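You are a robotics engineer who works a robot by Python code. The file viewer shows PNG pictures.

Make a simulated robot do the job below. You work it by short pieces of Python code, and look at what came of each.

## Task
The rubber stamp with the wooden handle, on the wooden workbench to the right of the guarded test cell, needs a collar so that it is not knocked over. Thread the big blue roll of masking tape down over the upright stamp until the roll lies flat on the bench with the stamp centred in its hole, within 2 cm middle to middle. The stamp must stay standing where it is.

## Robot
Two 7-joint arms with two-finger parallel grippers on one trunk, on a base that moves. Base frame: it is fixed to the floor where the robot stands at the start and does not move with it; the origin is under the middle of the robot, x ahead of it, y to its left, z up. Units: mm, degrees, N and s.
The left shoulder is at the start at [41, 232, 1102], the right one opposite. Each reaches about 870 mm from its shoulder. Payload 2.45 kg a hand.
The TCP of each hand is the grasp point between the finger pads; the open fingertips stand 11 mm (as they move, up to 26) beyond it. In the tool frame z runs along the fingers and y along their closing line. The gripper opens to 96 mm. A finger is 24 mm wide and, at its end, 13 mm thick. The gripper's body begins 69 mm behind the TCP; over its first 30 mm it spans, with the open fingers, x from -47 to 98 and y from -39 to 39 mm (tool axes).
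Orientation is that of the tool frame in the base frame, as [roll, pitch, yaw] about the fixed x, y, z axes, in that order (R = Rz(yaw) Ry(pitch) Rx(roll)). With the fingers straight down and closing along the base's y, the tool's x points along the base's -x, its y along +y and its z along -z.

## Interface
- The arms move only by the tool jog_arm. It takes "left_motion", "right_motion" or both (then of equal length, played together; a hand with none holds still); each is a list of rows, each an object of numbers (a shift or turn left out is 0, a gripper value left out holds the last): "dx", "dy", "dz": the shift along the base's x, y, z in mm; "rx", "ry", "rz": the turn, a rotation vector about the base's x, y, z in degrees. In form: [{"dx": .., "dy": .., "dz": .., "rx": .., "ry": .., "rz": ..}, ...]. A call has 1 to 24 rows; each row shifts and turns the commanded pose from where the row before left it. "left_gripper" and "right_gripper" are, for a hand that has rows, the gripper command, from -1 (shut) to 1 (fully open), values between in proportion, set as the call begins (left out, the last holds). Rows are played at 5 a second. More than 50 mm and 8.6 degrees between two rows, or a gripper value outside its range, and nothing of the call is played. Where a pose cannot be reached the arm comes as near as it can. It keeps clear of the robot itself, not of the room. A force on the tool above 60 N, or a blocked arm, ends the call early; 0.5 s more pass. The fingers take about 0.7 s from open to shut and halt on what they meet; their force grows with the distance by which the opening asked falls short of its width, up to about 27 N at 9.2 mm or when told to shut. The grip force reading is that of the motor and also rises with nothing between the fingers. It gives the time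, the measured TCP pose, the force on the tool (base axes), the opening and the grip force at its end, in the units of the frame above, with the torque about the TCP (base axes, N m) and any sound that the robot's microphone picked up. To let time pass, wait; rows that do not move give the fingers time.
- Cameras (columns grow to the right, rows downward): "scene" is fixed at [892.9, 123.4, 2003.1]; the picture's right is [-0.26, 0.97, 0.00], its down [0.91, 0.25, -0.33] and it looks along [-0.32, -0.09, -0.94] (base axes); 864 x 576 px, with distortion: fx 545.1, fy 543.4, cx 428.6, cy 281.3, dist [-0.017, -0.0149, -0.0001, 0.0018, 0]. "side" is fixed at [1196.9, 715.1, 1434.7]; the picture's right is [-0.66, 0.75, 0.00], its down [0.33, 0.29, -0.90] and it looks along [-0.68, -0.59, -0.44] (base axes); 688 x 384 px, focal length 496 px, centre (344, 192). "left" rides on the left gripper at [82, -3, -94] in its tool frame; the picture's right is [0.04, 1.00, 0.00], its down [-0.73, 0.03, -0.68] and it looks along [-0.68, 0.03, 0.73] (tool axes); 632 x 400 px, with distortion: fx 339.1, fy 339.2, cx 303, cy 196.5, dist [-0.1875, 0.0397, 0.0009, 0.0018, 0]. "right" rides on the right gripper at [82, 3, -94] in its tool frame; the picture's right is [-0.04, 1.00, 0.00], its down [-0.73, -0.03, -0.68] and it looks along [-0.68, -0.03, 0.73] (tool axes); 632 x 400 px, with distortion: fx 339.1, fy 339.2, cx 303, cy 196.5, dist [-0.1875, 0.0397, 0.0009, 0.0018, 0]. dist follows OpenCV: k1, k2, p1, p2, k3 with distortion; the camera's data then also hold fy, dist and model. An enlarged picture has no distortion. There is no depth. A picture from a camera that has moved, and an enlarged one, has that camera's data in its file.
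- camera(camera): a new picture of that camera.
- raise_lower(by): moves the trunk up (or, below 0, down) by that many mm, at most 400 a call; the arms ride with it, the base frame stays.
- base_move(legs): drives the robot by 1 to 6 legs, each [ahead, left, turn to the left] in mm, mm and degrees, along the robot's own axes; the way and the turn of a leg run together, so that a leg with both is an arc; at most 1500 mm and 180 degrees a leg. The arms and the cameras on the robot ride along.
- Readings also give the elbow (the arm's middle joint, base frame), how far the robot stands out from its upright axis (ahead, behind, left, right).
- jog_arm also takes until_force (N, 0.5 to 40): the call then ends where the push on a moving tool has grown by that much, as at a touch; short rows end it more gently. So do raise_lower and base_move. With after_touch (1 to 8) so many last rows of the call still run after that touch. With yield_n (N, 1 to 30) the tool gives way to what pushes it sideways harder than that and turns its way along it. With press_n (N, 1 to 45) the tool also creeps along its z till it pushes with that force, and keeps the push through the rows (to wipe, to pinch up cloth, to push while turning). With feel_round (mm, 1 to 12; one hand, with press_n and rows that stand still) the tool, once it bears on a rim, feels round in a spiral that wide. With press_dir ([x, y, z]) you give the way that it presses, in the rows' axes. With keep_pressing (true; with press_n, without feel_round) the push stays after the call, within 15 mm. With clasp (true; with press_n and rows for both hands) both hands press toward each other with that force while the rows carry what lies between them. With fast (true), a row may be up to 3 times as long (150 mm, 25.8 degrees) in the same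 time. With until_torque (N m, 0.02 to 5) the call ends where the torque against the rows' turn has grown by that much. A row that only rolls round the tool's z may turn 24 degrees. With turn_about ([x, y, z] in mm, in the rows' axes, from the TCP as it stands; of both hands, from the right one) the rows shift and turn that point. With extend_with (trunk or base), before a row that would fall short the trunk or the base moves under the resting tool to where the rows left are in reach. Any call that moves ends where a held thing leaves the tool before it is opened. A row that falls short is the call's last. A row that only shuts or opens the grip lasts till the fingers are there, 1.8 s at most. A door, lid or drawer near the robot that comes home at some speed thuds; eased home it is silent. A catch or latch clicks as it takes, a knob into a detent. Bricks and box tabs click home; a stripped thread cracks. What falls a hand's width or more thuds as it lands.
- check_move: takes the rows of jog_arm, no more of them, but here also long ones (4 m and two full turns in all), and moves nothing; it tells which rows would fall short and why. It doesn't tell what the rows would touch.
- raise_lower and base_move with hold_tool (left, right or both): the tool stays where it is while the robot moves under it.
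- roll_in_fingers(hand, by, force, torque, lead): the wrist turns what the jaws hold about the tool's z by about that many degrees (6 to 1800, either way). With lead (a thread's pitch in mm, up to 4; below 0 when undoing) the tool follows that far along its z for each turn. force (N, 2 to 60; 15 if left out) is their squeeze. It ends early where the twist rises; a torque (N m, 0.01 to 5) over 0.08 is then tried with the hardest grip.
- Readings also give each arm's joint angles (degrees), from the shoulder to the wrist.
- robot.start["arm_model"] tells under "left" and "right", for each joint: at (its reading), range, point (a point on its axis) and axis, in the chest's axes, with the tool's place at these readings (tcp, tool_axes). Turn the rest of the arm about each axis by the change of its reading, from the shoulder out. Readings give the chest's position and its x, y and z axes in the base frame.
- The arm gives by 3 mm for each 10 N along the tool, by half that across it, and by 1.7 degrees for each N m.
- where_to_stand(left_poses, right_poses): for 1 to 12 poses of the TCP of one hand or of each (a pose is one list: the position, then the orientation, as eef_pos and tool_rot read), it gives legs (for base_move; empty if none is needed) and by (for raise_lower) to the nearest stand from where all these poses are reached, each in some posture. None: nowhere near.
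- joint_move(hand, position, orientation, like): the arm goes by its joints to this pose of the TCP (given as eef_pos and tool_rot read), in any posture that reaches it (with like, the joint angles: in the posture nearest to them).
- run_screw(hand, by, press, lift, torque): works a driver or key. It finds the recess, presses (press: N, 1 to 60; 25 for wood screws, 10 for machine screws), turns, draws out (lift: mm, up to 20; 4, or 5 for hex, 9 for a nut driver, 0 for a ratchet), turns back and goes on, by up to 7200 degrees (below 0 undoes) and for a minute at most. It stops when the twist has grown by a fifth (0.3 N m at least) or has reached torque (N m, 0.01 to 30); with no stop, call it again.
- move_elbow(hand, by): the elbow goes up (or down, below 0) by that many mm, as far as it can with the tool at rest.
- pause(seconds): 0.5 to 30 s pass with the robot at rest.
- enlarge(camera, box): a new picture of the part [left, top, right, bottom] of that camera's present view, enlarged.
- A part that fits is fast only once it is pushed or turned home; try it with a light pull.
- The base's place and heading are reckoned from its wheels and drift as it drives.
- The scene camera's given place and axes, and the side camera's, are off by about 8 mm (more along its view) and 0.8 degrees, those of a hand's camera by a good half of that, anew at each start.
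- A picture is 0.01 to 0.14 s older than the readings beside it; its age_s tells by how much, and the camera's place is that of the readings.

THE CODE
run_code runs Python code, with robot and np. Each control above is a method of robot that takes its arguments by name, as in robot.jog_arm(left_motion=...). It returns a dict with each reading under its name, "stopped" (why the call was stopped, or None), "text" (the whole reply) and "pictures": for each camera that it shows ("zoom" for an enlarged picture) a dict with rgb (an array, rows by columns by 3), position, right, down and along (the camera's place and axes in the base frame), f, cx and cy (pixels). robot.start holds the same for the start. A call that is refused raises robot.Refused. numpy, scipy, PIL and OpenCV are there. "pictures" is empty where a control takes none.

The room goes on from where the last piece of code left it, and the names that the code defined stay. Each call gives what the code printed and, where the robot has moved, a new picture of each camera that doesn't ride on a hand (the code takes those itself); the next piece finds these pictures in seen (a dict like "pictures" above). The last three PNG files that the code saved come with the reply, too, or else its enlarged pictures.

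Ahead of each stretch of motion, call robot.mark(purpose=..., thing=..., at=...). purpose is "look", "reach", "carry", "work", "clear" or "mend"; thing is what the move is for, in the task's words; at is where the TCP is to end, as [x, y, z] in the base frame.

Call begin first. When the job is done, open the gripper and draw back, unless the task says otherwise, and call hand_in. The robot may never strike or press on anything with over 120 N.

Request:
begin()

```text
The code runs in /workdir/runs/start0.
time_s: 0.0
left_eef_pos: [433.9, 367.2, 1229.5]
left_tool_rot: [-180.0, -0.1, -179.9]
left_force: [0.3, -0.2, 0.1]
left_torque: [-0.01, -0.01, -0.03]
left_opening: 96.0
left_finger_force: 0.1
left_joint angles: [-12.5, 134.6, 40.1, 84.2, 131.7, -104.9, 23.1]
left_elbow: [142.7, 463.4, 1337.9]
right_eef_pos: [286.8, -380.5, 1223.3]
right_tool_rot: [-179.9, 0.0, 179.9]
right_force: [-0.5, -0.4, 1.2]
right_torque: [0.02, 0.02, -0.01]
right_opening: 96.0
right_finger_force: 0.1
right_joint angles: [24.4, 134.9, 10.5, 108.3, -37.9, 101.6, -159.4]
right_elbow: [-9.4, -470.5, 1343.7]
trunk travel left (down, up): [-271.0, 296.0]
robot x, y, heading: [1.3, 2.0, 0.1]
stands out: [483.0, 294.0, 543.0, 551.0]
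chest position: [24.8, -0.8, 1103.3]
chest axes: [[0.9945, 0.0, -0.1052], [0.0, 1.0, 0.0], [0.1052, 0.0, 0.9945]]
at 0 s; pictures: scene, side
```

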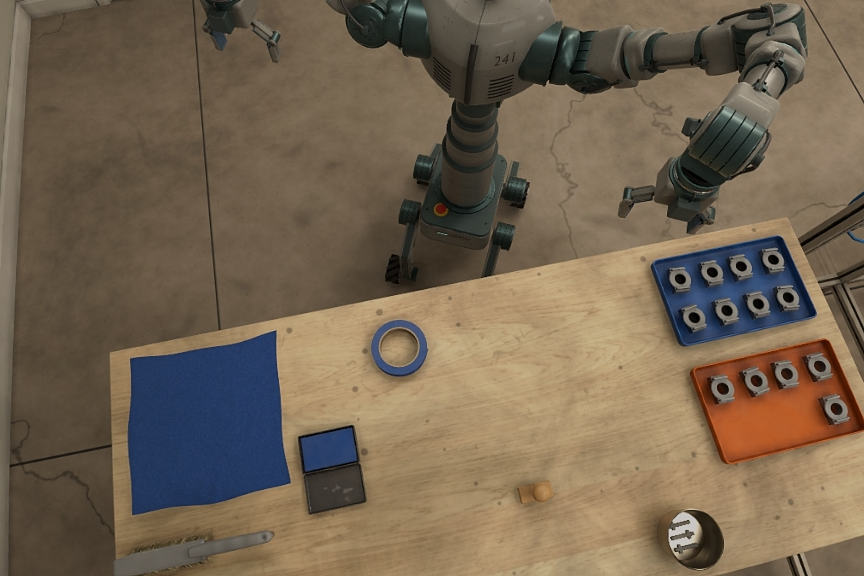

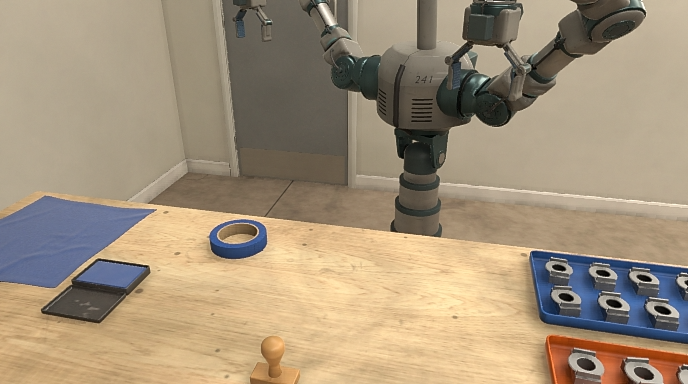

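```python
print(robot.start.keys())
for k,v in robot.start['pictures'].items():
    print(k,{a:b for a,b in v.items() if a!='rgb'})
from PIL import Image
Z={}
for n,c,b in [('sc_roll','scene',[354,303,444,393]),('sc_st','scene',[495,453,575,533]),('sd_roll','side',[198,200,278,280]),('sd_st','side',[235,320,315,384])]:
    r=robot.enlarge(camera=c,box=b)
    p=r['pictures']['zoom']; Z[n]=p
    print(n,p['rgb'].shape,{a:b for a,b in p.items() if a!='rgb'})
    print(r['text'])
for n in ['sc_roll','sc_st','sd_roll']:
    Image.fromarray(Z[n]['rgb']).save(n+'.png')
print(robot.start['arm_model'])
```

```text
dict_keys(['stopped', 'text', 'time_s', 'left_eef_pos', 'left_tool_rot', 'left_force', 'left_torque', 'left_opening', 'left_finger_force', 'left_joint angles', 'left_elbow', 'right_eef_pos', 'right_tool_rot', 'right_force', 'right_torque', 'right_opening', 'right_finger_force', 'right_joint angles', 'right_elbow', 'trunk travel left (down, up)', 'robot x, y, heading', 'stands out', 'chest position', 'chest axes', 'pictures', 'arm_model'])
scene {'position': array([ 892.9,  123.4, 2003.1]), 'right': array([-0.2612,  0.9653,  0.    ]), 'down': array([ 0.9104,  0.2464, -0.3324]), 'along': array([-0.3209, -0.0868, -0.9431]), 'f': 545.1, 'cx': 428.6, 'cy': 281.3, 'fy': 543.4, 'dist': array([-0.017 , -0.0149, -0.0001,  0.0018,  0.    ]), 'model': 'radial', 'age_s': 0.071}
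right {'position': array([ 206. , -378.7, 1318.2]), 'right': array([ 0.0402,  0.9992, -0.0016]), 'down': array([ 0.733 , -0.0284,  0.6797]), 'along': array([ 0.6791, -0.0284, -0.7335]), 'f': 339.1, 'cx': 303.0, 'cy': 196.5, 'fy': 339.2, 'dist': array([-0.1875,  0.0397,  0.0009,  0.0018,  0.    ]), 'model': 'radial', 'age_s': 0.034}
left {'position': array([ 350. ,  363.5, 1323.3]), 'right': array([-0.0414,  0.9991,  0.0013]), 'down': array([0.7342, 0.0295, 0.6783]), 'along': array([ 0.6777,  0.0291, -0.7347]), 'f': 339.1, 'cx': 303.0, 'cy': 196.5, 'fy': 339.2, 'dist': array([-0.1875,  0.0397,  0.0009,  0.0018,  0.    ]), 'model': 'radial', 'age_s': 0.029}
side {'position': array([1196.9,  715.1, 1434.7]), 'right': array([-0.6582,  0.7528,  0.    ]), 'down': array([ 0.3279,  0.2868, -0.9001]), 'along': array([-0.6776, -0.5925, -0.4356]), 'f': 495.9, 'cx': 344.0, 'cy': 192.0, 'age_s': 0.064}
sc_roll (576, 864, 3) {'position': array([ 892.9,  123.4, 2003.1]), 'right': array([-0.2612,  0.9653,  0.    ]), 'down': array([ 0.9104,  0.2464, -0.3324]), 'along': array([-0.3209, -0.0868, -0.9431]), 'f': 3471.0, 'cx': 620.9, 'cy': -138.5, 'age_s': 0.071}
6.37 times; it has an f, cx and cy of its own
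sc_st (576, 864, 3) {'position': array([ 892.9,  123.4, 2003.1]), 'right': array([-0.2612,  0.9653,  0.    ]), 'down': array([ 0.9104,  0.2464, -0.3324]), 'along': array([-0.3209, -0.0868, -0.9431]), 'f': 3859.5, 'cx': -323.2, 'cy': -1221.5, 'age_s': 0.071}
7.08 times; it has an f, cx and cy of its own
sd_roll (384, 688, 3) {'position': array([1196.9,  715.1, 1434.7]), 'right': array([-0.6582,  0.7528,  0.    ]), 'down': array([ 0.3279,  0.2868, -0.9001]), 'along': array([-0.6776, -0.5925, -0.4356]), 'f': 2380.3, 'cx': 852.8, 'cy': -38.4, 'age_s': 0.064}
4.80 times; it has an f, cx and cy of its own
sd_st (384, 688, 3) {'position': array([1196.9,  715.1, 1434.7]), 'right': array([-0.6582,  0.7528,  0.    ]), 'down': array([ 0.3279,  0.2868, -0.9001]), 'along': array([-0.6776, -0.5925, -0.4356]), 'f': 2975.3, 'cx': 758.0, 'cy': -768.0, 'age_s': 0.064}
6.00 times; it has an f, cx and cy of its own
{'left': {'at': [-12.54, 134.58, 40.07, 84.2, 131.69, -104.92, 23.07], 'range': [[-66.0, 170.0], [-23.0, 147.0], [-147.0, 147.0], [2.0, 144.0], [-164.0, 164.0], [-115.0, 115.0], [-172.0, 172.0]], 'point': [[16.9, 161.4, 1.0], [17.0, 232.4, 1.0], [32.5, 305.8, 71.6], [94.4, 463.1, 244.9], [183.2, 447.8, 300.4], [367.7, 366.5, 376.1], [373.6, 366.5, 321.5]], 'axis': [[0.0, -1.0, 0.0], [0.9767, 0.0, -0.2145], [-0.1506, -0.7123, -0.6855], [0.5118, 0.5371, -0.6705], [-0.8567, 0.3775, -0.3515], [-0.3884, -0.9205, -0.042], [-0.1074, -0.0001, 0.9942]], 'slides': [False, False, False, False, False, False, False], 'tcp': [389.9, 366.5, 170.7], 'tool_axes': [[-0.9942, -0.0013, -0.1074], [-0.0013, 1.0, 0.0], [0.1074, 0.0001, -0.9942]]}, 'right': {'at': [24.43, 134.95, 10.54, 108.27, -37.93, 101.62, -159.35], 'range': [[-66.0, 170.0], [-23.0, 147.0], [-147.0, 147.0], [2.0, 144.0], [-164.0, 164.0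], [-115.0, 115.0], [-172.0, 172.0]], 'point': [[16.9, -161.4, 1.0], [16.9, -232.4, 1.0], [-13.3, -305.2, 67.2], [-58.4, -471.3, 237.5], [31.4, -455.6, 291.4], [223.1, -381.4, 355.8], [229.0, -381.3, 301.1]], 'axis': [[0.0, -1.0, 0.0], [-0.9093, 0.0, -0.4161], [-0.2939, -0.7077, 0.6425], [-0.4558, 0.6946, 0.5566], [0.8899, 0.3446, 0.2988], [-0.3498, 0.9361, -0.0375], [0.1074, 0.0003, -0.9942]], 'slides': [False, False, False, False, False, False, False], 'tcp': [245.3, -381.3, 150.4], 'tool_axes': [[-0.9942, 0.0008, -0.1074], [0.0008, 1.0, 0.0004], [0.1074, 0.0003, -0.9942]]}}
at 0 s; pictures: sc_roll.png, sc_st.png, sd_roll.png
```

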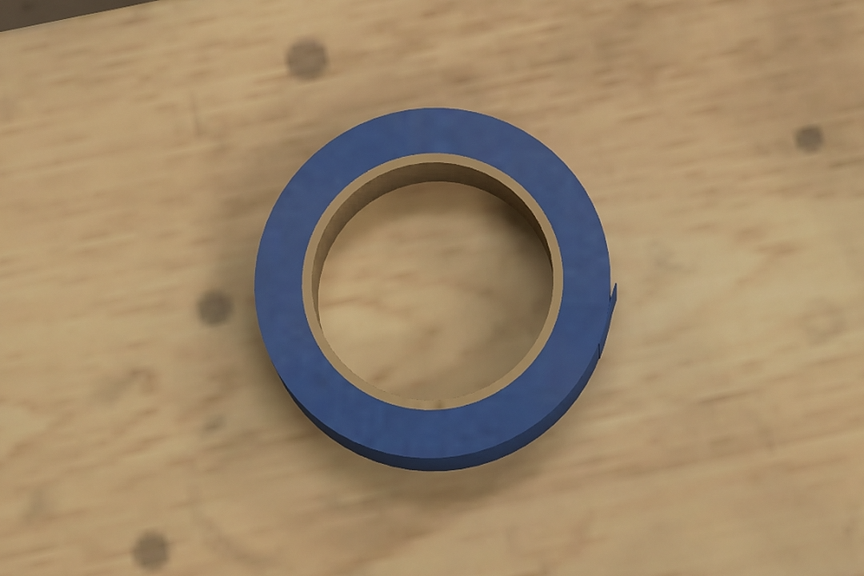

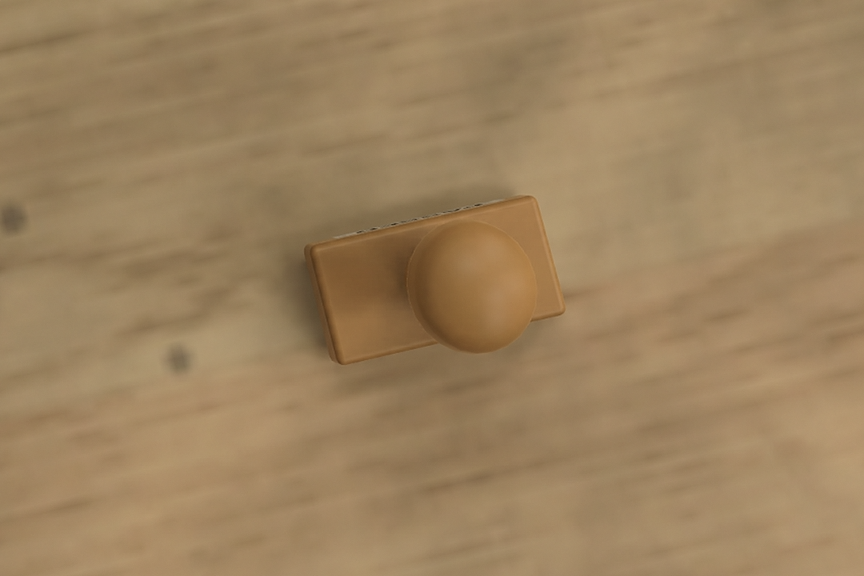

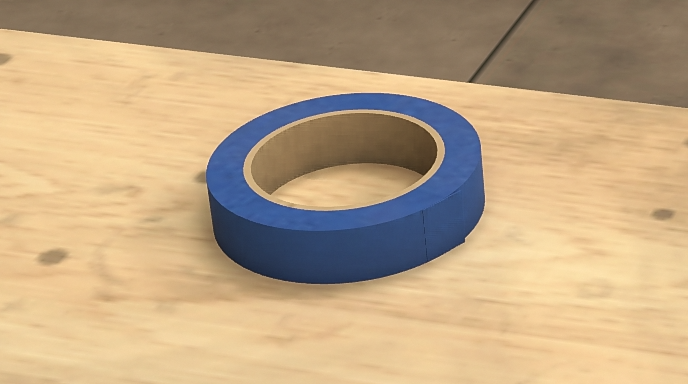

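```python
import cv2
Image.fromarray(Z['sd_st']['rgb']).save('sd_st.png')
Image.fromarray(robot.start['pictures']['left']['rgb']).save('l.png')
Image.fromarray(robot.start['pictures']['right']['rgb']).save('r.png')
def ray(p,u,v):
    fy=p.get('fy',p['f'])
    if p.get('dist') is not None:
        K=np.array([[p['f'],0,p['cx']],[0,fy,p['cy']],[0,0,1.]])
        x,y=cv2.undistortPointsIter(np.array([[[u,v]]],float),K,np.array(p['dist'],float),None,None,(3,100,1e-9))[0,0]
    else:
        x,y=(u-p['cx'])/p['f'],(v-p['cy'])/fy
    d=np.array(p['right'])*x+np.array(p['down'])*y+np.array(p['along'])
    return np.array(p['position'],float),d/np.linalg.norm(d)
def onz(p,u,v,z):
    o,d=ray(p,u,v); return o+d*(z-o[2])/d[2]
def tri(*rs):
    A=np.zeros((3,3));b=np.zeros(3)
    for o,d in rs:
        M=np.eye(3)-np.outer(d,d);A+=M;b+=M@o
    x=np.linalg.solve(A,b)
    return x,[float(np.linalg.norm(np.cross(x-o,d))) for o,d in rs]
def proj(p,X):
    X=np.atleast_2d(X)-np.array(p['position'])
    c=np.stack([X@p['right'],X@p['down'],X@p['along']],1)
    K=np.array([[p['f'],0,p['cx']],[0,p.get('fy',p['f']),p['cy']],[0,0,1.]])
    d=p.get('dist'); d=np.zeros(5) if d is None else np.array(d,float)
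    return cv2.projectPoints(c.astype(float),np.zeros(3),np.zeros(3),K,d)[0][:,0]
np.set_printoptions(precision=1,suppress=True)
print('roll top',tri(ray(Z['sc_roll'],432.5,281),ray(Z['sd_roll'],344,160)))
print('knot',tri(ray(Z['sc_roll'],808,138),ray(Z['sd_roll'],662,214)))
print('knot',tri(ray(Z['sc_roll'],151,550),ray(Z['sd_roll'],53,257)))
```

```text
roll top (array([686.4,  -0.3, 931.7]), [8.930240191183833, 8.930240191183858])
knot (array([603.8, 101.5, 908.7]), [8.470695721808099, 8.470695721808081])
knot (array([786.8, -64. , 905.6]), [9.010939606376445, 9.010939606376569])
at 0 s; pictures: sd_st.png, l.png, r.png
```

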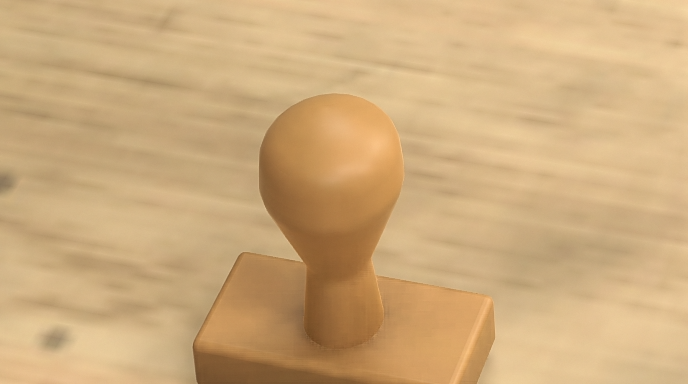

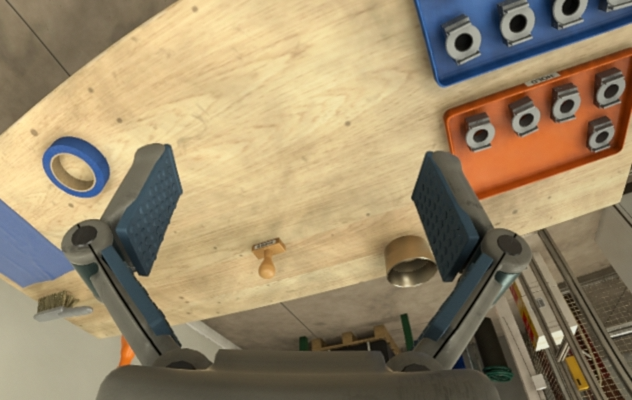

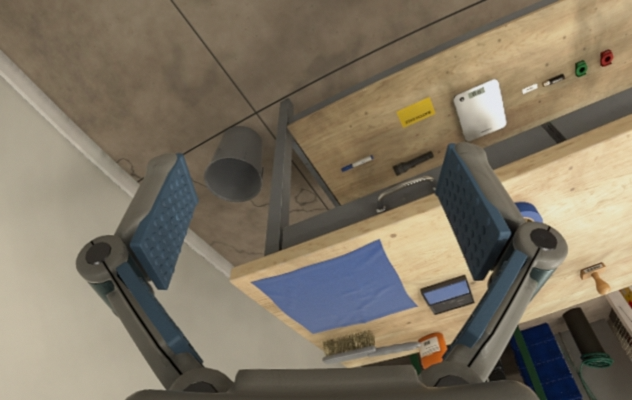

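```python
for n,c,b in [('l_roll','left',[20,110,130,215]),('l_st','left',[229,220,309,295]),('r_st','right',[560,245,630,310])]:
    r=robot.enlarge(camera=c,box=b)
    p=r['pictures']['zoom']; Z[n]=p
    print(n,p['rgb'].shape,{a:b for a,b in p.items() if a!='rgb'})
    Image.fromarray(Z[n]['rgb']).save(n+'.png')
```

```text
l_roll (396, 632, 3) {'position': array([ 350. ,  363.5, 1323.3]), 'right': array([-0.,  1.,  0.]), 'down': array([0.7, 0. , 0.7]), 'along': array([ 0.7,  0. , -0.7]), 'f': 1075.2, 'cx': 1142.1, 'cy': 328.0, 'age_s': 0.029}
l_st (396, 632, 3) {'position': array([ 350. ,  363.5, 1323.3]), 'right': array([-0.,  1.,  0.]), 'down': array([0.7, 0. , 0.7]), 'along': array([ 0.7,  0. , -0.7]), 'f': 1733.9, 'cx': 494.9, 'cy': -120.5, 'age_s': 0.029}
r_st (396, 632, 3) {'position': array([ 206. , -378.7, 1318.2]), 'right': array([ 0.,  1., -0.]), 'down': array([ 0.7, -0. ,  0.7]), 'along': array([ 0.7, -0. , -0.7]), 'f': 1572.9, 'cx': -1293.7, 'cy': -253.4, 'age_s': 0.034}
at 0 s; pictures: l_roll.png, l_st.png, r_st.png
```

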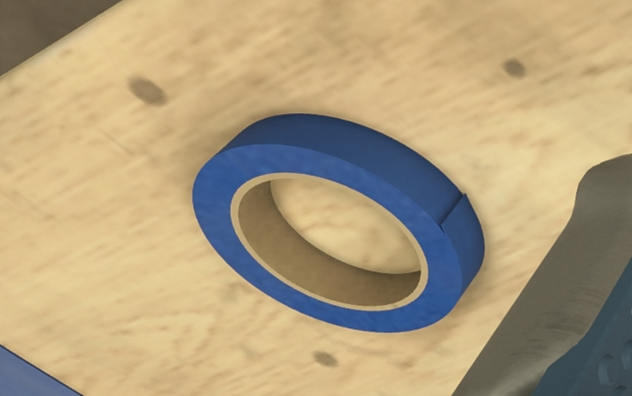

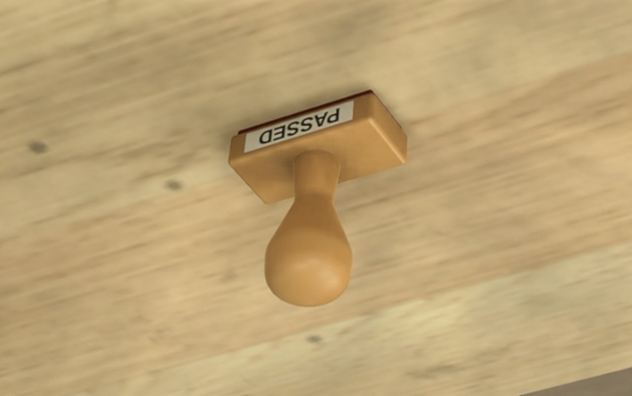

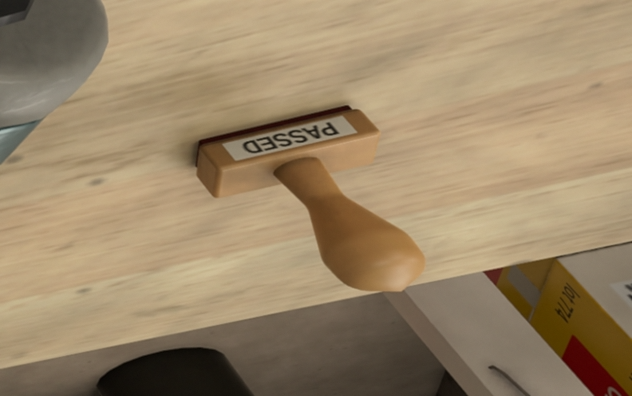

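```python
from scipy.optimize import least_squares
from scipy.spatial.transform import Rotation as Rot
S=robot.start['pictures']
Z['scene']=S['scene'];Z['side']=S['side'];Z['left']=S['left'];Z['right']=S['right']
camof={'sc_roll':0,'sc_st':0,'scene':0,'sd_roll':1,'sd_st':1,'side':1,'l_roll':2,'l_st':2,'left':2,'r_st':3,'right':3}
obs={
'roll':{'sc_roll':(432.5,281),'sd_roll':(344,159),'l_roll':(330,242)},
'A':{'sc_roll':(307,59),'l_roll':(147,91)},
'B':{'sc_roll':(808,138),'sd_roll':(662,214),'l_roll':(514,68)},
'C':{'sc_roll':(151,550),'sd_roll':(53,257),'l_roll':(324,359)},
'D':{'sc_st':(12,217),'sd_st':(2,182),'l_st':(38,148)},
'E':{'sc_st':(179,358),'sd_st':(55,338),'l_st':(174,185),'r_st':(97,182)},
's1':{'sc_st':(310,246),'sd_st':(241,253),'l_st':(229,162),'r_st':(198,175)},
's2':{'sc_st':(534,196),'sd_st':(492,297),'l_st':(370,117),'r_st':(379,131)},
's3':{'sc_st':(340,364),'sd_st':(194,347),'l_st':(266,203),'r_st':(217,197)},
's4':{'sc_st':(566,314),'l_st':(406,162),'r_st':(373,163)},
'knob':{'sc_st':(472,287),'sd_st':(331,165),'l_st':(308,263),'r_st':(375,250)},
'cl1':{'scene':(276,331),'side':(156,209),'right':(379,240)},
'cl2':{'scene':(130,359),'side':(45,196),'right':(252,282)},
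'tc':{'scene':(110,352),'side':(38,191),'right':(229,277)},
'p1':{'scene':(722,390),'side':(586,367),'left':(480,135)},
'p2':{'scene':(694,318),'side':(566,298),'left':(463,43)},
'p3':{'scene':(836,410),'left':(601,139)},
}
def corr(p,x):
    q=dict(p);R=Rot.from_rotvec(np.radians(x[3:])).as_matrix()
    q['position']=p['position']+x[:3]
    for k in('right','down','along'):q[k]=R@p[k]
    return q
names=list(obs)
X0=np.array([tri(*[ray(Z[k],*uv) for k,uv in obs[n].items()])[0] for n in names])
def res(x):
    C=x[:24].reshape(4,6);X=x[24:].reshape(-1,3);r=[]
    for i,n in enumerate(names):
        for k,uv in obs[n].items():
            r+=list((proj(corr(Z[k],C[camof[k]]),X[i])[0]-uv)/(2 if '_' in k else 1.2))
    for i,s in enumerate([1,1,.55,.55]):
        r+=list(C[i,:3]/(5*s))+list(C[i,3:]/(.5*s))
    return np.array(r)
s=least_squares(res,np.r_[np.zeros(24),X0.ravel()])
C=s.x[:24].reshape(4,6);X=dict(zip(names,s.x[24:].reshape(-1,3)))
np.set_printoptions(precision=2,suppress=True)
print(C,s.cost)
cov=np.linalg.inv(s.jac.T@s.jac);sd=np.sqrt(np.diag(cov))[24:].reshape(-1,3)
for i,n in enumerate(names):print(n,X[n],X0[i],sd[i])
p=corr(Z['sc_roll'],C[0]);z=X['roll'][2]
for a,b in [((255,283),(610,283)),((432,108),(432,457)),((312,281),(554,281)),((432,162),(432,400))]:
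    print(np.linalg.norm(onz(p,*a,z)-onz(p,*b,z)),(onz(p,*a,z)+onz(p,*b,z))/2)
print('tab',onz(p,616,284,z),onz(p,599,346,z))
print(np.linalg.norm(X['s1']-X['s2']),np.linalg.norm(X['s1']-X['s3']),np.linalg.norm(X['s1']-X['s4']))
```

```text
[[-0.9  -3.94 -1.41  0.07 -0.3   0.42]
 [-3.9   4.1  -3.98  0.03 -0.19 -0.45]
 [ 0.82  1.19 -0.01  0.28 -0.08  0.13]
 [ 0.63 -1.24  1.64 -0.16  0.02 -0.36]] 55.818086200688064
roll [682.41  -1.24 921.5 ] [682.08  -3.96 925.47] [2.85 2.64 3.46]
A [617.75 -64.65 897.48] [611.89 -60.22 906.01] [2.92 2.83 3.74]
B [599.56 101.62 897.26] [599.29  99.24 902.29] [2.71 2.54 3.5 ]
C [784.44 -64.4  897.35] [784.25 -67.31 900.81] [3.11 2.79 3.62]
D [892.64 212.92 898.05] [892.38 209.65 900.54] [2.99 2.62 3.3 ]
E [914.86 263.86 898.2 ] [912.14 262.58 901.05] [3.   2.65 3.26]
s1 [879.41 288.03 912.92] [877.84 286.28 916.22] [2.9  2.6  3.18]
s2 [850.49 343.2  913.87] [847.55 341.33 916.67] [2.84 2.61 3.17]
s3 [904.37 302.87 913.89] [901.46 301.35 916.63] [2.95 2.64 3.2 ]
s4 [876.52 356.97 914.3 ] [870.38 357.09 917.43] [2.91 2.67 3.26]
knob [877.05 323.03 959.77] [873.96 321.52 961.87] [2.82 2.56 3.05]
cl1 [ 715.23 -258.77  900.8 ] [ 715.24 -257.55  905.04] [3.69 3.12 4.04]
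cl2 [ 852.45 -528.25  899.69] [ 853.34 -525.42  903.06] [4.47 4.1  4.85]
tc [ 849.24 -582.13  891.06] [ 849.97 -579.2   894.83] [4.58 4.37 5.07]
p1 [593.48 639.7  916.04] [592.97 635.26 920.4 ] [3.01 3.21 3.72]
p2 [461.87 567.25 918.85] [461.97 562.59 925.59] [2.84 3.11 3.98]
p3 [575.8  859.98 922.03] [576.81 865.74 916.41] [3.33 5.27 5.11]
112.20893988192351 [683.22  -0.62 921.5 ]
112.09345559971662 [682.21  -1.09 921.5 ]
76.50638316126474 [682.56  -0.65 921.5 ]
76.4524997543893 [682.23  -1.08 921.5 ]
tab [667.97  55.34 921.5 ] [688.46  55.51 921.5 ]
62.29836737878609 29.058837837071874 69.01531055517776
at 0 s; pictures: none, as the robot has not moved
```

```python
for n,c,b in [('sd_g','side',[425,0,555,110]),('sc_g','scene',[605,140,745,245]),('l_f','left',[40,130,240,400])]:
    r=robot.enlarge(camera=c,box=b)
    p=r['pictures']['zoom']; Z[n]=p
    Image.fromarray(Z[n]['rgb']).resize((p['rgb'].shape[1]*2,p['rgb'].shape[0]*2),Image.LANCZOS).save(n+'.png')
```

```text
at 0 s; pictures: sd_g.png, sc_g.png, l_f.png
```

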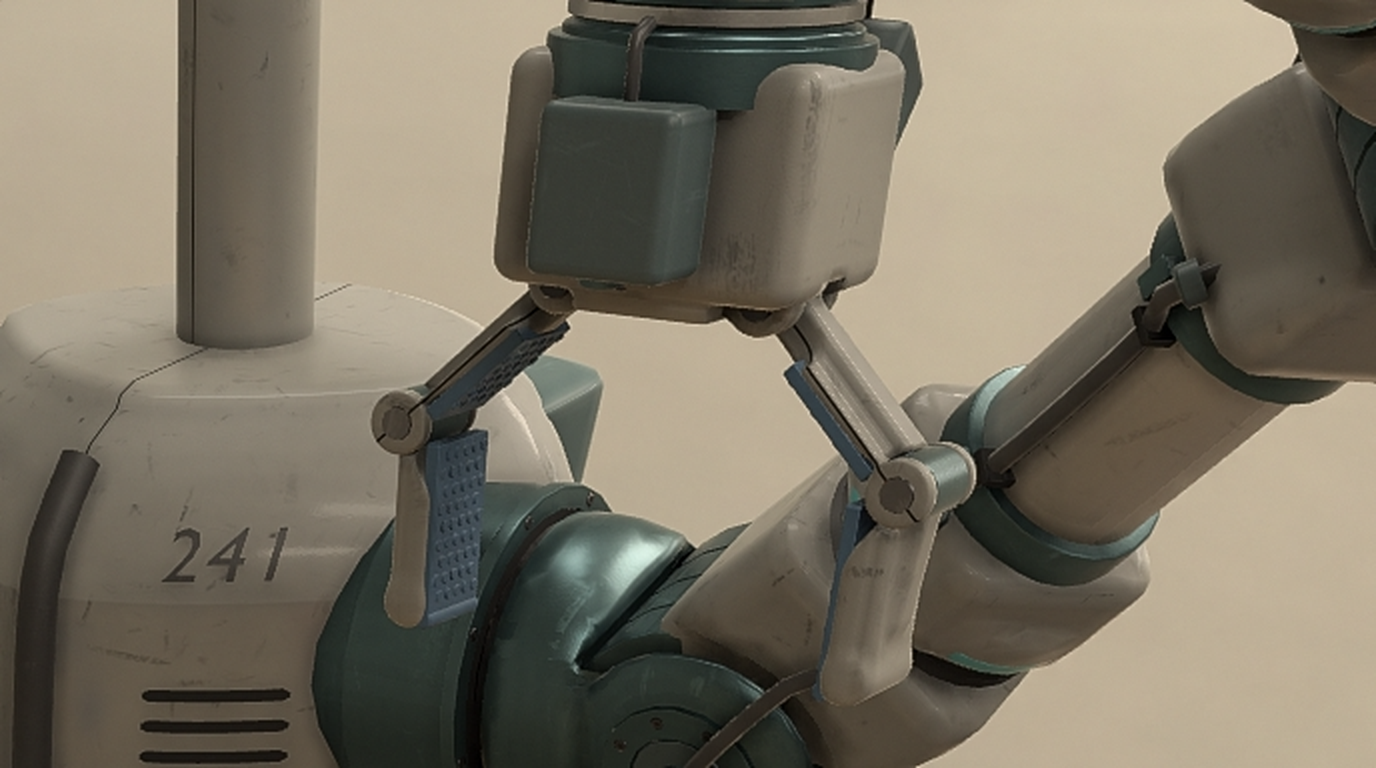

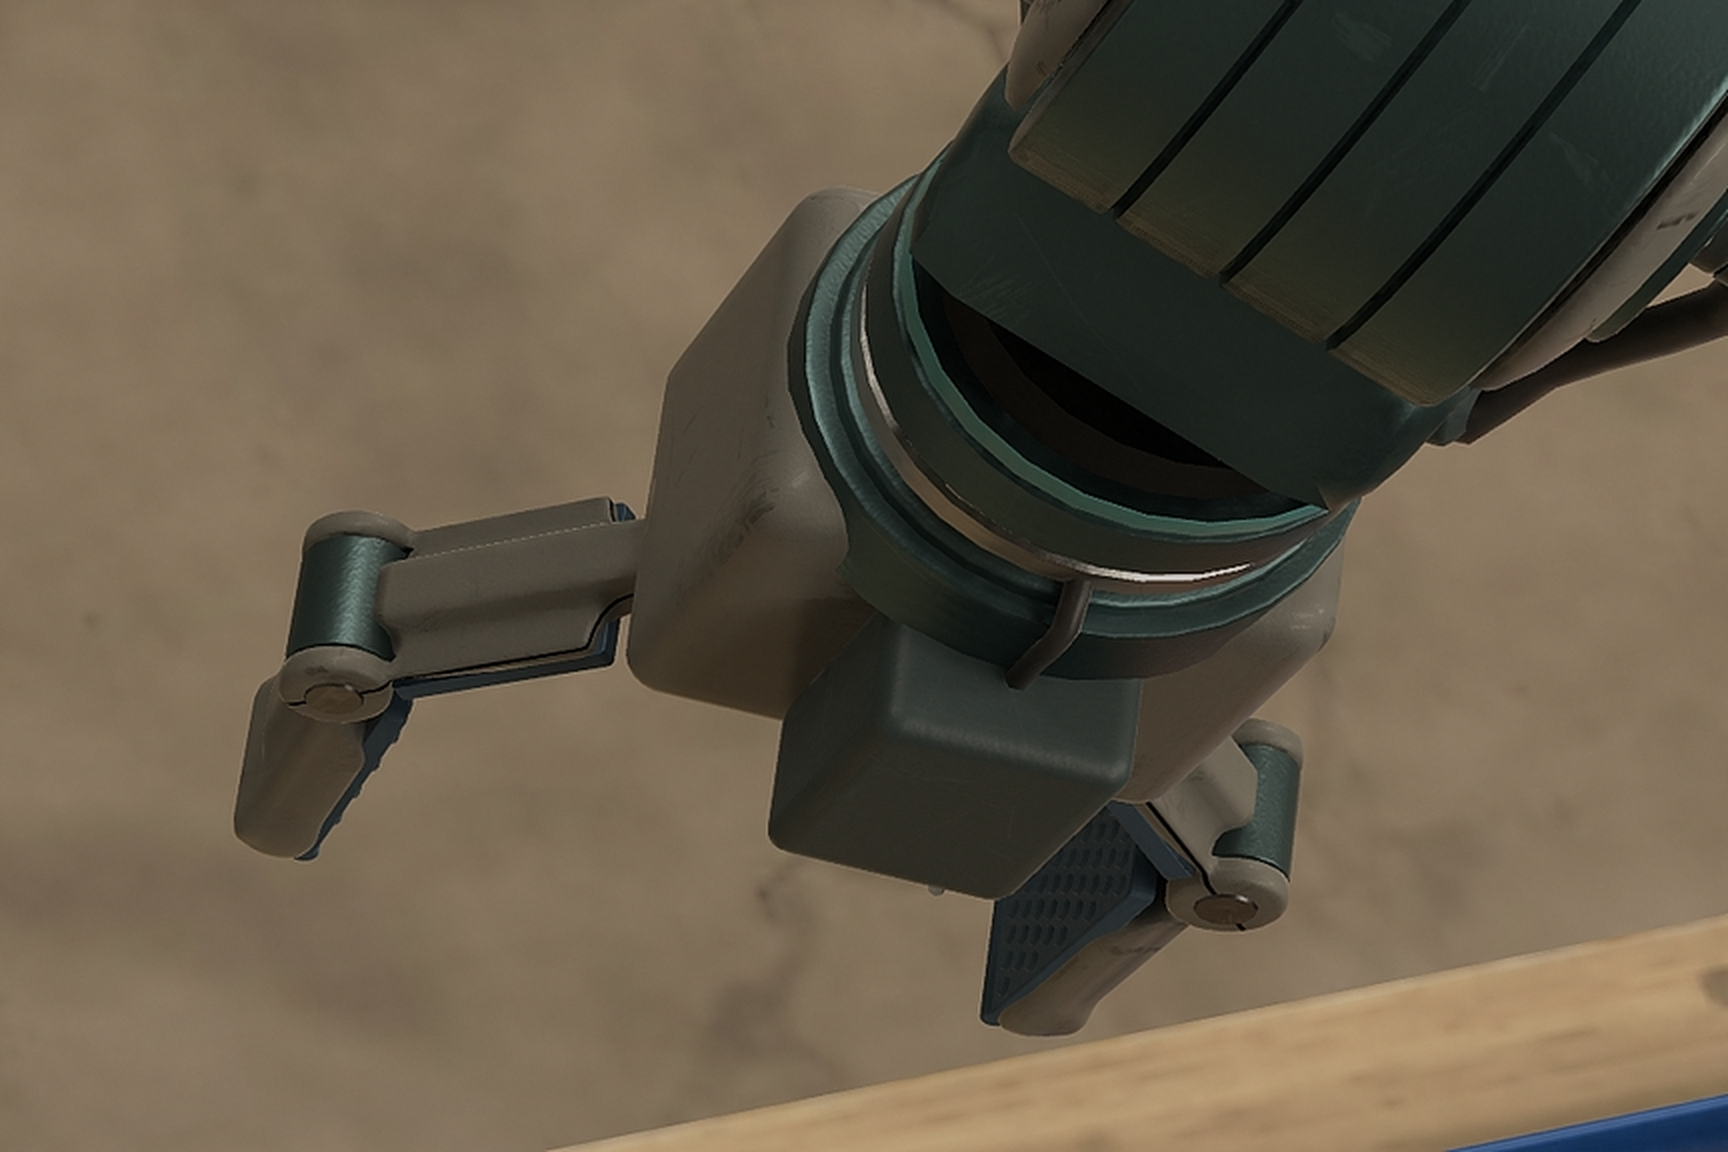

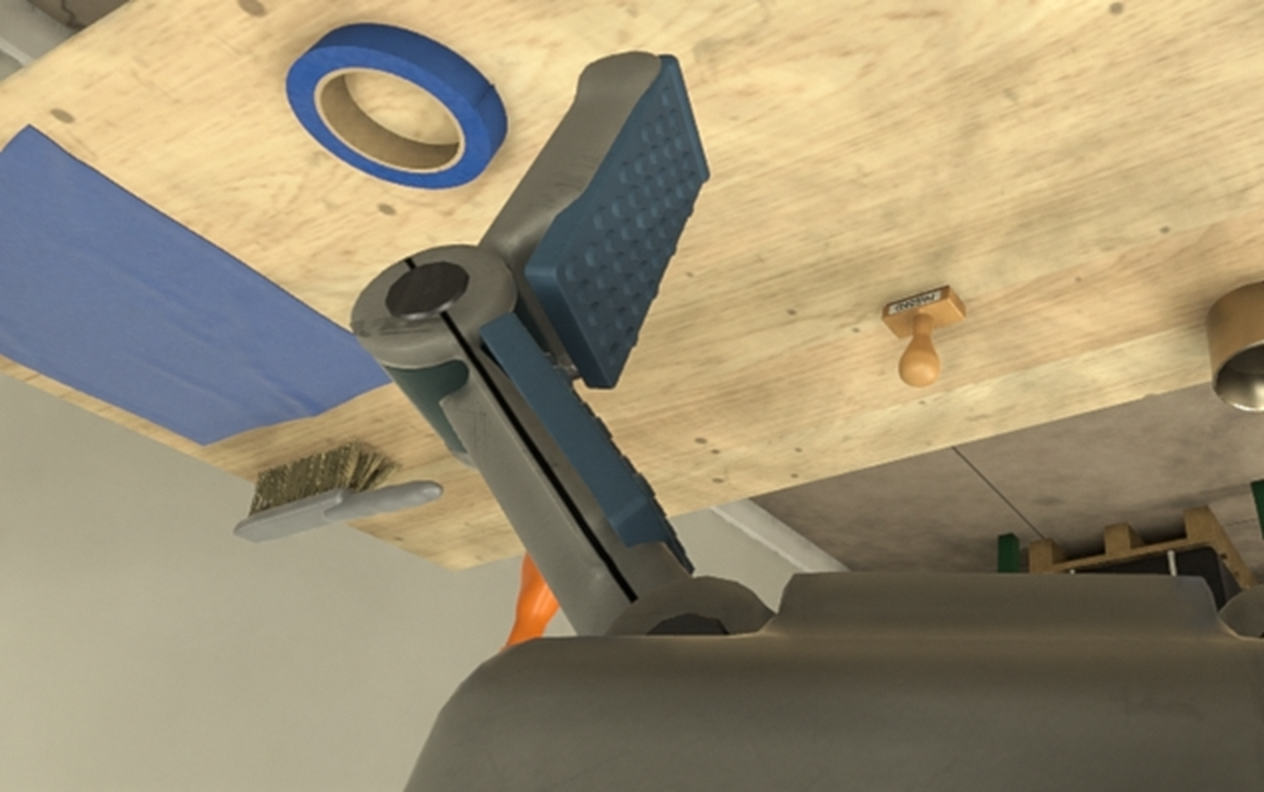

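```python
def pose(r,h='left'):
    return np.array(r[h+'_eef_pos'],float),Rot.from_euler('xyz',r[h+'_tool_rot'],degrees=True).as_matrix()
P0,R0=pose(robot.start)
def intool(p,u,v,xt,P=P0,R=R0):
    o,d=ray(p,u,v);o=R.T@(o-P);d=R.T@d
    return o+d*(xt-o[0])/d[0]
p=corr(Z['sd_g'],C[1])
for n,uv in dict(k1=(394,423),k2=(896,496),k1out=(371,423),k1top=(398,390),k1bot=(396,456),k2in=(864,490),pad1top=(441,440),pad1bot=(430,621),tip1out=(385,600),tip1=(405,627),pad2top=(848,506),pad2bot=(816,690),base1=(549,295),base2=(755,315),palm=(600,311)).items():
    print(n,intool(p,uv[0]/2,uv[1]/2,-12))
p=Z['l_f']
for n,uv in dict(k=(427,290),kout=(352,318),kin=(515,290),padtip=(676,57),padtop=(552,272),tipout=(580,75),base=(686,632)).items():
    print(n,intool(p,uv[0]/2,uv[1]/2,12),intool(p,uv[0]/2,uv[1]/2,14))
print('other side',intool(p,709/2,177/2,-12),intool(p,614/2,387/2,-12))
p=corr(Z['sc_st'],C[0])
print('knob',np.linalg.norm(onz(p,407,287,960)-onz(p,537,287,960)))
p=corr(Z['sd_st'],C[1])
sc=(X['s1']+X['s2']+X['s3']+X['s4'])/4
print(sc)
for z in range(910,985,5):print(z,proj(p,[sc[0],sc[1],z]))
a=X['s2']-X['s1']+X['s4']-X['s3'];print(np.degrees(np.arctan2(a[1],a[0])))
```

```text
k1 [-12.   -63.28 -36.07]
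k2 [-12.    60.39 -36.13]
k1out [-12.   -69.45 -35.28]
k1top [-12.   -62.99 -43.82]
k1bot [-12.   -61.97 -28.46]
k2in [-12.    53.11 -36.42]
pad1top [-12.   -50.45 -33.74]
pad1bot [-12.   -48.84   9.22]
tip1out [-12.   -61.5    6.13]
tip1 [-12.   -55.41  11.77]
pad2top [-12.    50.07 -32.5 ]
pad2bot [-12.    48.9    8.87]
base1 [-12.   -26.63 -69.45]
base2 [-12.    23.   -70.35]
palm [-12.   -13.69 -67.29]
k [ 12.   -64.6  -35.36] [ 14.   -62.9  -36.97]
kout [ 12.   -70.37 -39.39] [ 14.   -68.51 -40.9 ]
kin [ 12.   -55.18 -35.06] [ 14.   -53.75 -36.68]
padtip [ 12.   -51.02  10.96] [ 14.   -49.7    8.05]
padtop [ 12.   -52.24 -32.32] [ 14.   -50.89 -34.03]
tipout [ 12.   -63.4    5.55] [ 14.   -61.74   2.8 ]
base [ 12.   -26.56 -69.78] [ 14.   -25.92 -70.44]
other side [-12.   -50.8   10.22] [-12.   -52.33 -31.69]
knob 32.704379760015506
[877.7  322.77 913.74]
910 [[344.34 333.88]]
915 [[342.95 317.61]]
920 [[341.56 301.23]]
925 [[340.16 284.74]]
930 [[338.74 268.14]]
935 [[337.32 251.44]]
940 [[335.89 234.62]]
945 [[334.45 217.69]]
950 [[333.   200.65]]
955 [[331.54 183.49]]
960 [[330.07 166.22]]
965 [[328.59 148.84]]
970 [[327.11 131.33]]
975 [[325.61 113.71]]
980 [[324.1   95.97]]
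117.45624695361923
at 0 s; pictures: none, as the robot has not moved
```

```python
ZB=897.7
def Rtool(tdeg,th):
    t=np.array([np.cos(np.radians(tdeg)),np.sin(np.radians(tdeg)),0]);u=np.array([0,0,1.])
    s_,c_=np.sin(np.radians(th)),np.cos(np.radians(th))
    z=s_*t-c_*u;x=c_*t+s_*u
    return np.stack([x,np.cross(z,x),z],1)
def eul(R):return [float(a) for a in Rot.from_matrix(R).as_euler('xyz',degrees=True)]
def tcp_for(c,tdeg,th=45,d=15):
    R=Rtool(tdeg,th);n=np.array([np.cos(np.radians(tdeg+90)),np.sin(np.radians(tdeg+90)),0])
    corner=np.array([c[0],c[1],ZB+24-d])-45.7*n
    return corner-R@np.array([-12,0,26.]),R
Pg,Rg=tcp_for(X['roll'],275);Pp,Rp=tcp_for(sc,297.5)
print(Pg,eul(Rg),Pp,eul(Rp))
poses=[list(map(float,Pg))+eul(Rg),list(map(float,Pg+[0,0,110]))+eul(Rg),list(map(float,Pp+[0,0,110]))+eul(Rp),list(map(float,Pp))+eul(Rp)]
print(robot.where_to_stand(left_poses=poses)['text'])
p=corr(Z['scene'],C[0])
e1,e2=onz(p,110,352,ZB),onz(p,789,218,ZB);print(e1,e2)
e=(e2-e1)/np.linalg.norm(e2-e1);nb=np.array([e[1],-e[0],0]);print(nb,nb@e1,np.degrees(np.arctan2(nb[1],nb[0])))
for uv in [(393,268),(521,195),(393,282)]:print(onz(p,*uv,70))
p=corr(Z['right'],C[3])
print(onz(p,229,277,ZB),onz(p,285,100,0))
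```

```text
[636.02   4.64 933.57] [180.0, -44.99999999999999, -85.0] [832.59 310.45 933.57] [-179.99999999999997, -44.99999999999999, -62.50000000000001]
legs: [[150.0, 150.0, 0.0], [0.0, 0.0, -15.0]]
by: 0.0
[ 850.54 -578.21  897.7 ] [160.15 757.47 897.7 ]
[0.89 0.46 0.  ] 490.08082681914607 27.333619731628687
[ 231.83 -204.46   70.  ]
[-201.56  195.31   70.  ]
[ 285.67 -188.22   70.  ]
[ 835.03 -576.83  897.7 ] [ 865.06 -493.19    0.  ]
at 0 s; pictures: scene, side
```

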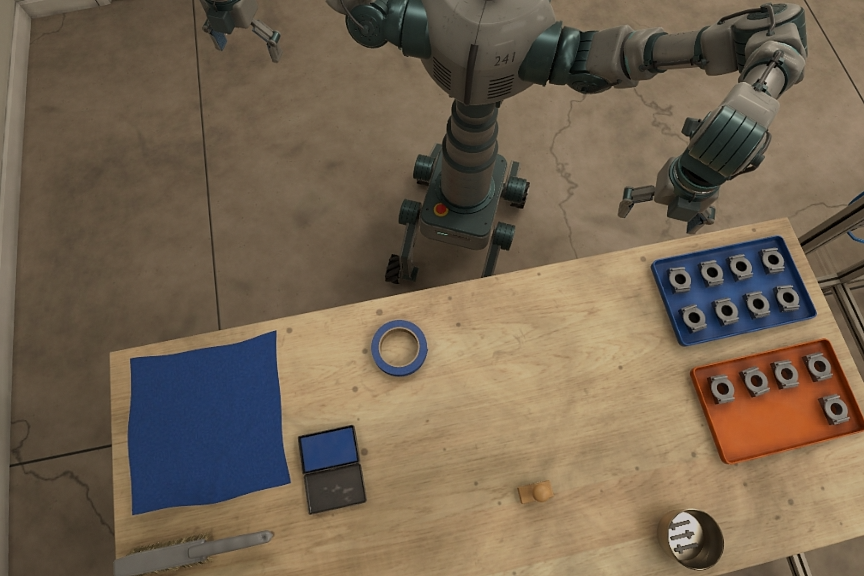

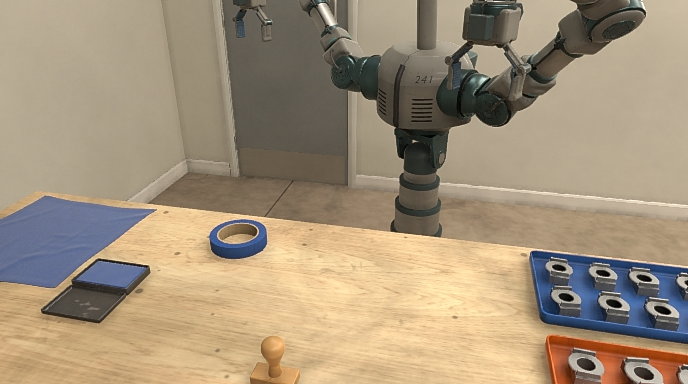

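```python
def row(Pa,Ra,Pb,Rb):
    d=Pb-Pa;w=np.degrees(Rot.from_matrix(Rb@Ra.T).as_rotvec())
    return dict(zip(['dx','dy','dz','rx','ry','rz'],map(float,np.r_[d,w])))
def rows_of(ps):return [row(*ps[i],*ps[i+1]) for i in range(len(ps)-1)]
up=np.array([0,0,1.])
for sh in [(150,0),(130,30),(120,0)]:
  for td in (262,275):
    Pg,Rg=tcp_for(X['roll'],td)
    s_=np.array([*sh,0.])
    ps=[(P0,R0),(Pg-s_+70*up,Rg),(Pg-s_,Rg),(Pg-s_+100*up,Rg),(Pp-s_+100*up,Rp),(Pp-s_,Rp),(Pp-s_-Rp[:,2]*100+60*up,Rp)]
    print(sh,td,robot.check_move(left_motion=rows_of(ps))['text'])
```

```text
(150, 0) 262 every row is in reach
(150, 0) 275 every row is in reach
(130, 30) 262 left hand would fall short: row 1, 2, 3, 5 (row 1: joint 1, 2 at its end (1 is at the shoulder); short by 25.0 mm and 5.0 degrees; another posture of the arm reaches the last pose; with extend_with the robot looks for a place from which the rows are in reach)
(130, 30) 275 left hand would fall short: row 1, 2, 3, 5 (row 1: joint 1, 2 at its end (1 is at the shoulder); short by 4.0 mm and 0.0 degrees; another posture of the arm reaches the last pose; with extend_with the robot looks for a place from which the rows are in reach)
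(120, 0) 262 left hand would fall short: row 2, 5 (row 2: joint 1, 2 at its end (1 is at the shoulder); short by 35.0 mm and 0.0 degrees; another posture of the arm reaches the last pose; with extend_with the robot looks for a place from which the rows are in reach)
(120, 0) 275 left hand would fall short: row 5, 6 (row 5: joint 1, 5 at its end (1 is at the shoulder); short by 60.0 mm and 0.0 degrees; another posture of the arm reaches the last pose; with extend_with the robot looks for a place from which the rows are in reach)
at 0 s; pictures: scene, side
```

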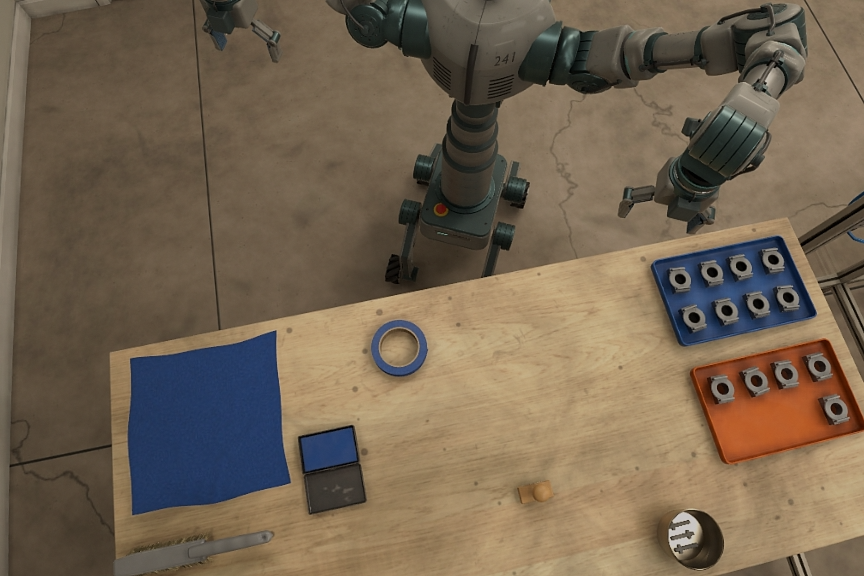

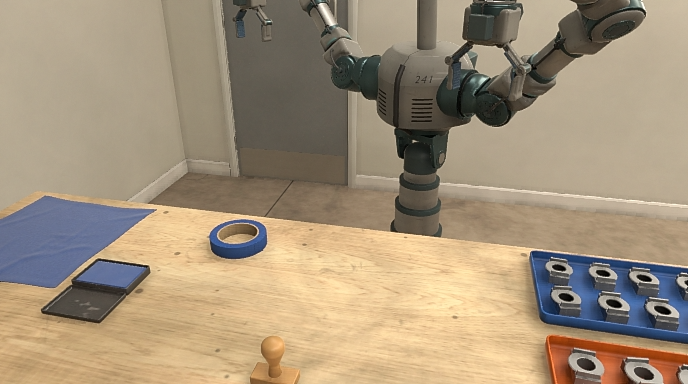

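```python
AM=robot.start['arm_model']['left']
q0=np.array(AM['at']);rng=np.array(AM['range']);pts=np.array(AM['point']);axs=np.array(AM['axis']);axs/=np.linalg.norm(axs,axis=1)[:,None]
def fk(q,cp,cR):
    R=np.eye(3);t=np.zeros(3);J=[]
    for i in range(7):
        J.append(cR@(R@pts[i]+t)+cp)
        Ri=cv2.Rodrigues(axs[i]*np.radians(q[i]-q0[i]))[0]
        t=t+R@(pts[i]-Ri@pts[i]);R=R@Ri
    return cR@(R@np.array(AM['tcp'])+t)+cp,cR@R@np.array(AM['tool_axes']).T,np.array(J)
cp0=np.array(robot.start['chest position']);cR0=np.array(robot.start['chest axes']).T
print(fk(q0,cp0,cR0)[:2])
def ik(P,R,cp,cR,qs,w=0.002):
    def f(q):
        p,r,_=fk(q,cp,cR)
        return np.r_[p-P,200*cv2.Rodrigues(r@R.T)[0].ravel(),w*(q-qs)]
    s=least_squares(f,np.clip(qs,rng[:,0]+1,rng[:,1]-1),bounds=(rng[:,0],rng[:,1]),max_nfev=60)
    return s.x,np.linalg.norm(s.fun[:6])
rs=np.random.RandomState(0)
Pg,Rg=tcp_for(X['roll'],275)
np.set_printoptions(precision=0,suppress=True,linewidth=150)
for nm,(P,R) in dict(g=(Pg,Rg),p=(Pp,Rp)).items():
    out=[]
    for i in range(50):
        q,e=ik(P,R,cp0+[150,0,0],cR0,rs.uniform(rng[:,0],rng[:,1]))
        if e<1: out.append((np.min(np.minimum(q-rng[:,0],rng[:,1]-q)),q,fk(q,cp0+[150,0,0],cR0)[2][3]))
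    out.sort(key=lambda a:a[1][0])
    print(nm)
    for o in out:print(round(o[0]),o[1],o[2])
```

```text
(array([ 430.51,  365.7 , 1232.04]), array([[-1., -0.,  0.],
       [-0.,  1.,  0.],
       [-0.,  0., -1.]]))
g
2 [-63. 145.  59. 108. 132. -28. 139.] [ 474.  407. 1194.]
1 [-61. 146.  56. 108. -43.  26. -46.] [ 473.  401. 1206.]
0 [-60. 147.  55. 108. 139. -25. 133.] [ 473.  399. 1210.]
1 [  42.   -3.  -12.  108.   54. -114.  143.] [418. 209. 844.]
6 [  44.    3.  -16.  108.   59. -109.  147.] [425. 242. 849.]
12 [  45.    9.  -21.  108.   64. -103.  150.] [431. 272. 858.]
14 [  46.   11.  -24.  108.   66. -101.  151.] [433. 285. 863.]
25 [  51.   20.  -33.  108. -106.   90.  -25.] [444. 333. 891.]
31 [  55.   25.  -39.  108. -102.   84.  -24.] [450. 358. 912.]
31 [  56.   25.  -40.  108. -102.   84.  -24.] [450. 360. 915.]
34 [  57.   27.  -43.  108. -100.   81.  -23.] [452. 368. 923.]
15 [ 62.  31. -49. 108.  84. -75. 157.] [457. 387. 947.]
36 [ 63.  32. -52. 108. -95.  73. -22.] [459. 392. 955.]
36 [ 65.  33. -54. 108. -94.  71. -22.] [460. 398. 965.]
36 [ 70.  35. -60. 108. -91.  67. -22.] [463. 409. 986.]
36 [ 70.  36. -61. 108. -90.  66. -22.] [464. 410. 988.]
14 [ 72.  36. -63. 108.  91. -64. 158.] [465. 413. 997.]
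14 [ 73.  37. -64. 108.  91. -64. 158.] [465. 414. 999.]
14 [ 73.  37. -65. 108.  92. -63. 158.] [ 465.  416. 1003.]
36 [ 75.  38. -68. 108. -87.  61. -22.] [ 467.  419. 1012.]
36 [ 77.  38. -70. 108. -86.  60. -22.] [ 467.  421. 1019.]
36 [ 80.  39. -74. 108. -84.  57. -22.] [ 469.  424. 1033.]
36 [ 89.  40. -85. 108. -78.  49. -24.] [ 472.  430. 1072.]
36 [ 97.  40. -95. 108. -72.  43. -26.] [ 474.  430. 1106.]
36 [ 104.   39. -104.  108.  -66.   38.  -29.] [ 474.  426. 1135.]
27 [ 112.   37. -114.  108.  124.  -32.  145.] [ 474.  416. 1171.]
22 [ 120.   33. -125.  108.  -41.   25.  -47.] [ 473.  399. 1210.]
21 [ 120.   33. -126.  108.  140.  -25.  133.] [ 473.  398. 1211.]
0 [ 127.   28. -136.  108.  164.  -21.  113.] [ 470.  372. 1248.]
p
1 [-65. 140.  42.  56.  -9.  54. -82.] [ 460.  437. 1169.]
1 [-65. 140.  40.  56.  -7.  54. -83.] [ 461.  435. 1173.]
2 [-61. 145.  26.  56.   9.  54. -91.] [ 469.  416. 1192.]
0 [-60. 147.  22.  56.  14.  54. -93.] [ 471.  409. 1198.]
16 [  65.   23.   -0.   56. -123.   99.  -62.] [478. 364. 965.]
15 [  65.   22.    1.   56.   56. -100.  118.] [479. 361. 964.]
12 [  65.   19.    7.   56.   50. -103.  116.] [485. 346. 962.]
21 [  65.   28.  -11.   56. -112.   94.  -59.] [470. 388. 973.]
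27 [ 67.  34. -24.  56.  80. -88. 123.] [462. 412. 988.]
27 [ 68.  34. -25.  56.  80. -88. 123.] [461. 413. 988.]
30 [ 69.  36. -30.  56.  84. -85. 123.] [459. 421. 996.]
30 [ 69.  36. -31.  56.  85. -85. 123.] [458. 423. 997.]
32 [ 70.  38. -35.  56.  89. -83. 123.] [ 456.  429. 1004.]
32 [ 71.  38. -36.  56. -91.  83. -57.] [ 456.  430. 1005.]
35 [ 72.  40. -41.  56. -87.  80. -57.] [ 454.  436. 1013.]
36 [ 73.  41. -44.  56.  96. -79. 123.] [ 453.  440. 1018.]
37 [ 74.  41. -46.  56. -83.  78. -57.] [ 452.  442. 1021.]
38 [ 75.  42. -49.  56.  99. -77. 123.] [ 452.  444. 1025.]
39 [ 76.  43. -51.  56. -79.  76. -57.] [ 451.  446. 1029.]
40 [ 77.  43. -53.  56. 102. -75. 123.] [ 451.  448. 1032.]
47 [ 86.  46. -73.  56. -63.  68. -60.] [ 448.  459. 1065.]
47 [ 86.  46. -74.  56. -63.  68. -60.] [ 448.  459. 1066.]
47 [ 86.  46. -74.  56. -63.  68. -60.] [ 448.  459. 1066.]
6 [  86.   -6.   74.   56.  151.  109. -100.] [ 532.  225. 1052.]
47 [ 86.  46. -75.  56. -62.  68. -60.] [ 448.  459. 1067.]
41 [ 90.  47. -82.  56. 123. -65. 118.] [ 448.  461. 1080.]
9 [  91.   -7.   84.   56.  -39. -106.   76.] [ 535.  220. 1074.]
40 [ 102.   46. -107.   56.  -37.   59.  -69.] [ 450.  459. 1121.]
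18 [ 103.   -5.  110.   56.  114.   95. -113.] [ 535.  228. 1136.]
19 [ 107.   -4.  118.   56.  107.   92. -114.] [ 532.  236. 1153.]
12 [ 107.   45. -118.   56.  152.  -57.  107.] [ 453.  454. 1138.]
5 [ 110.   43. -125.   56.  159.  -55.  104.] [ 455.  449. 1150.]
1 [ 112.   42. -130.   56.  163.  -55.  102.] [ 457.  445. 1158.]
7 [115.   3. 140.  56. -94. -80.  64.] [ 522.  270. 1194.]
6 [116.   4. 141.  56. -95. -79.  64.] [ 521.  272. 1196.]
4 [116.   5. 143.  56. -98. -78.  65.] [ 519.  277. 1199.]
at 0 s; pictures: none, as the robot has not moved
```

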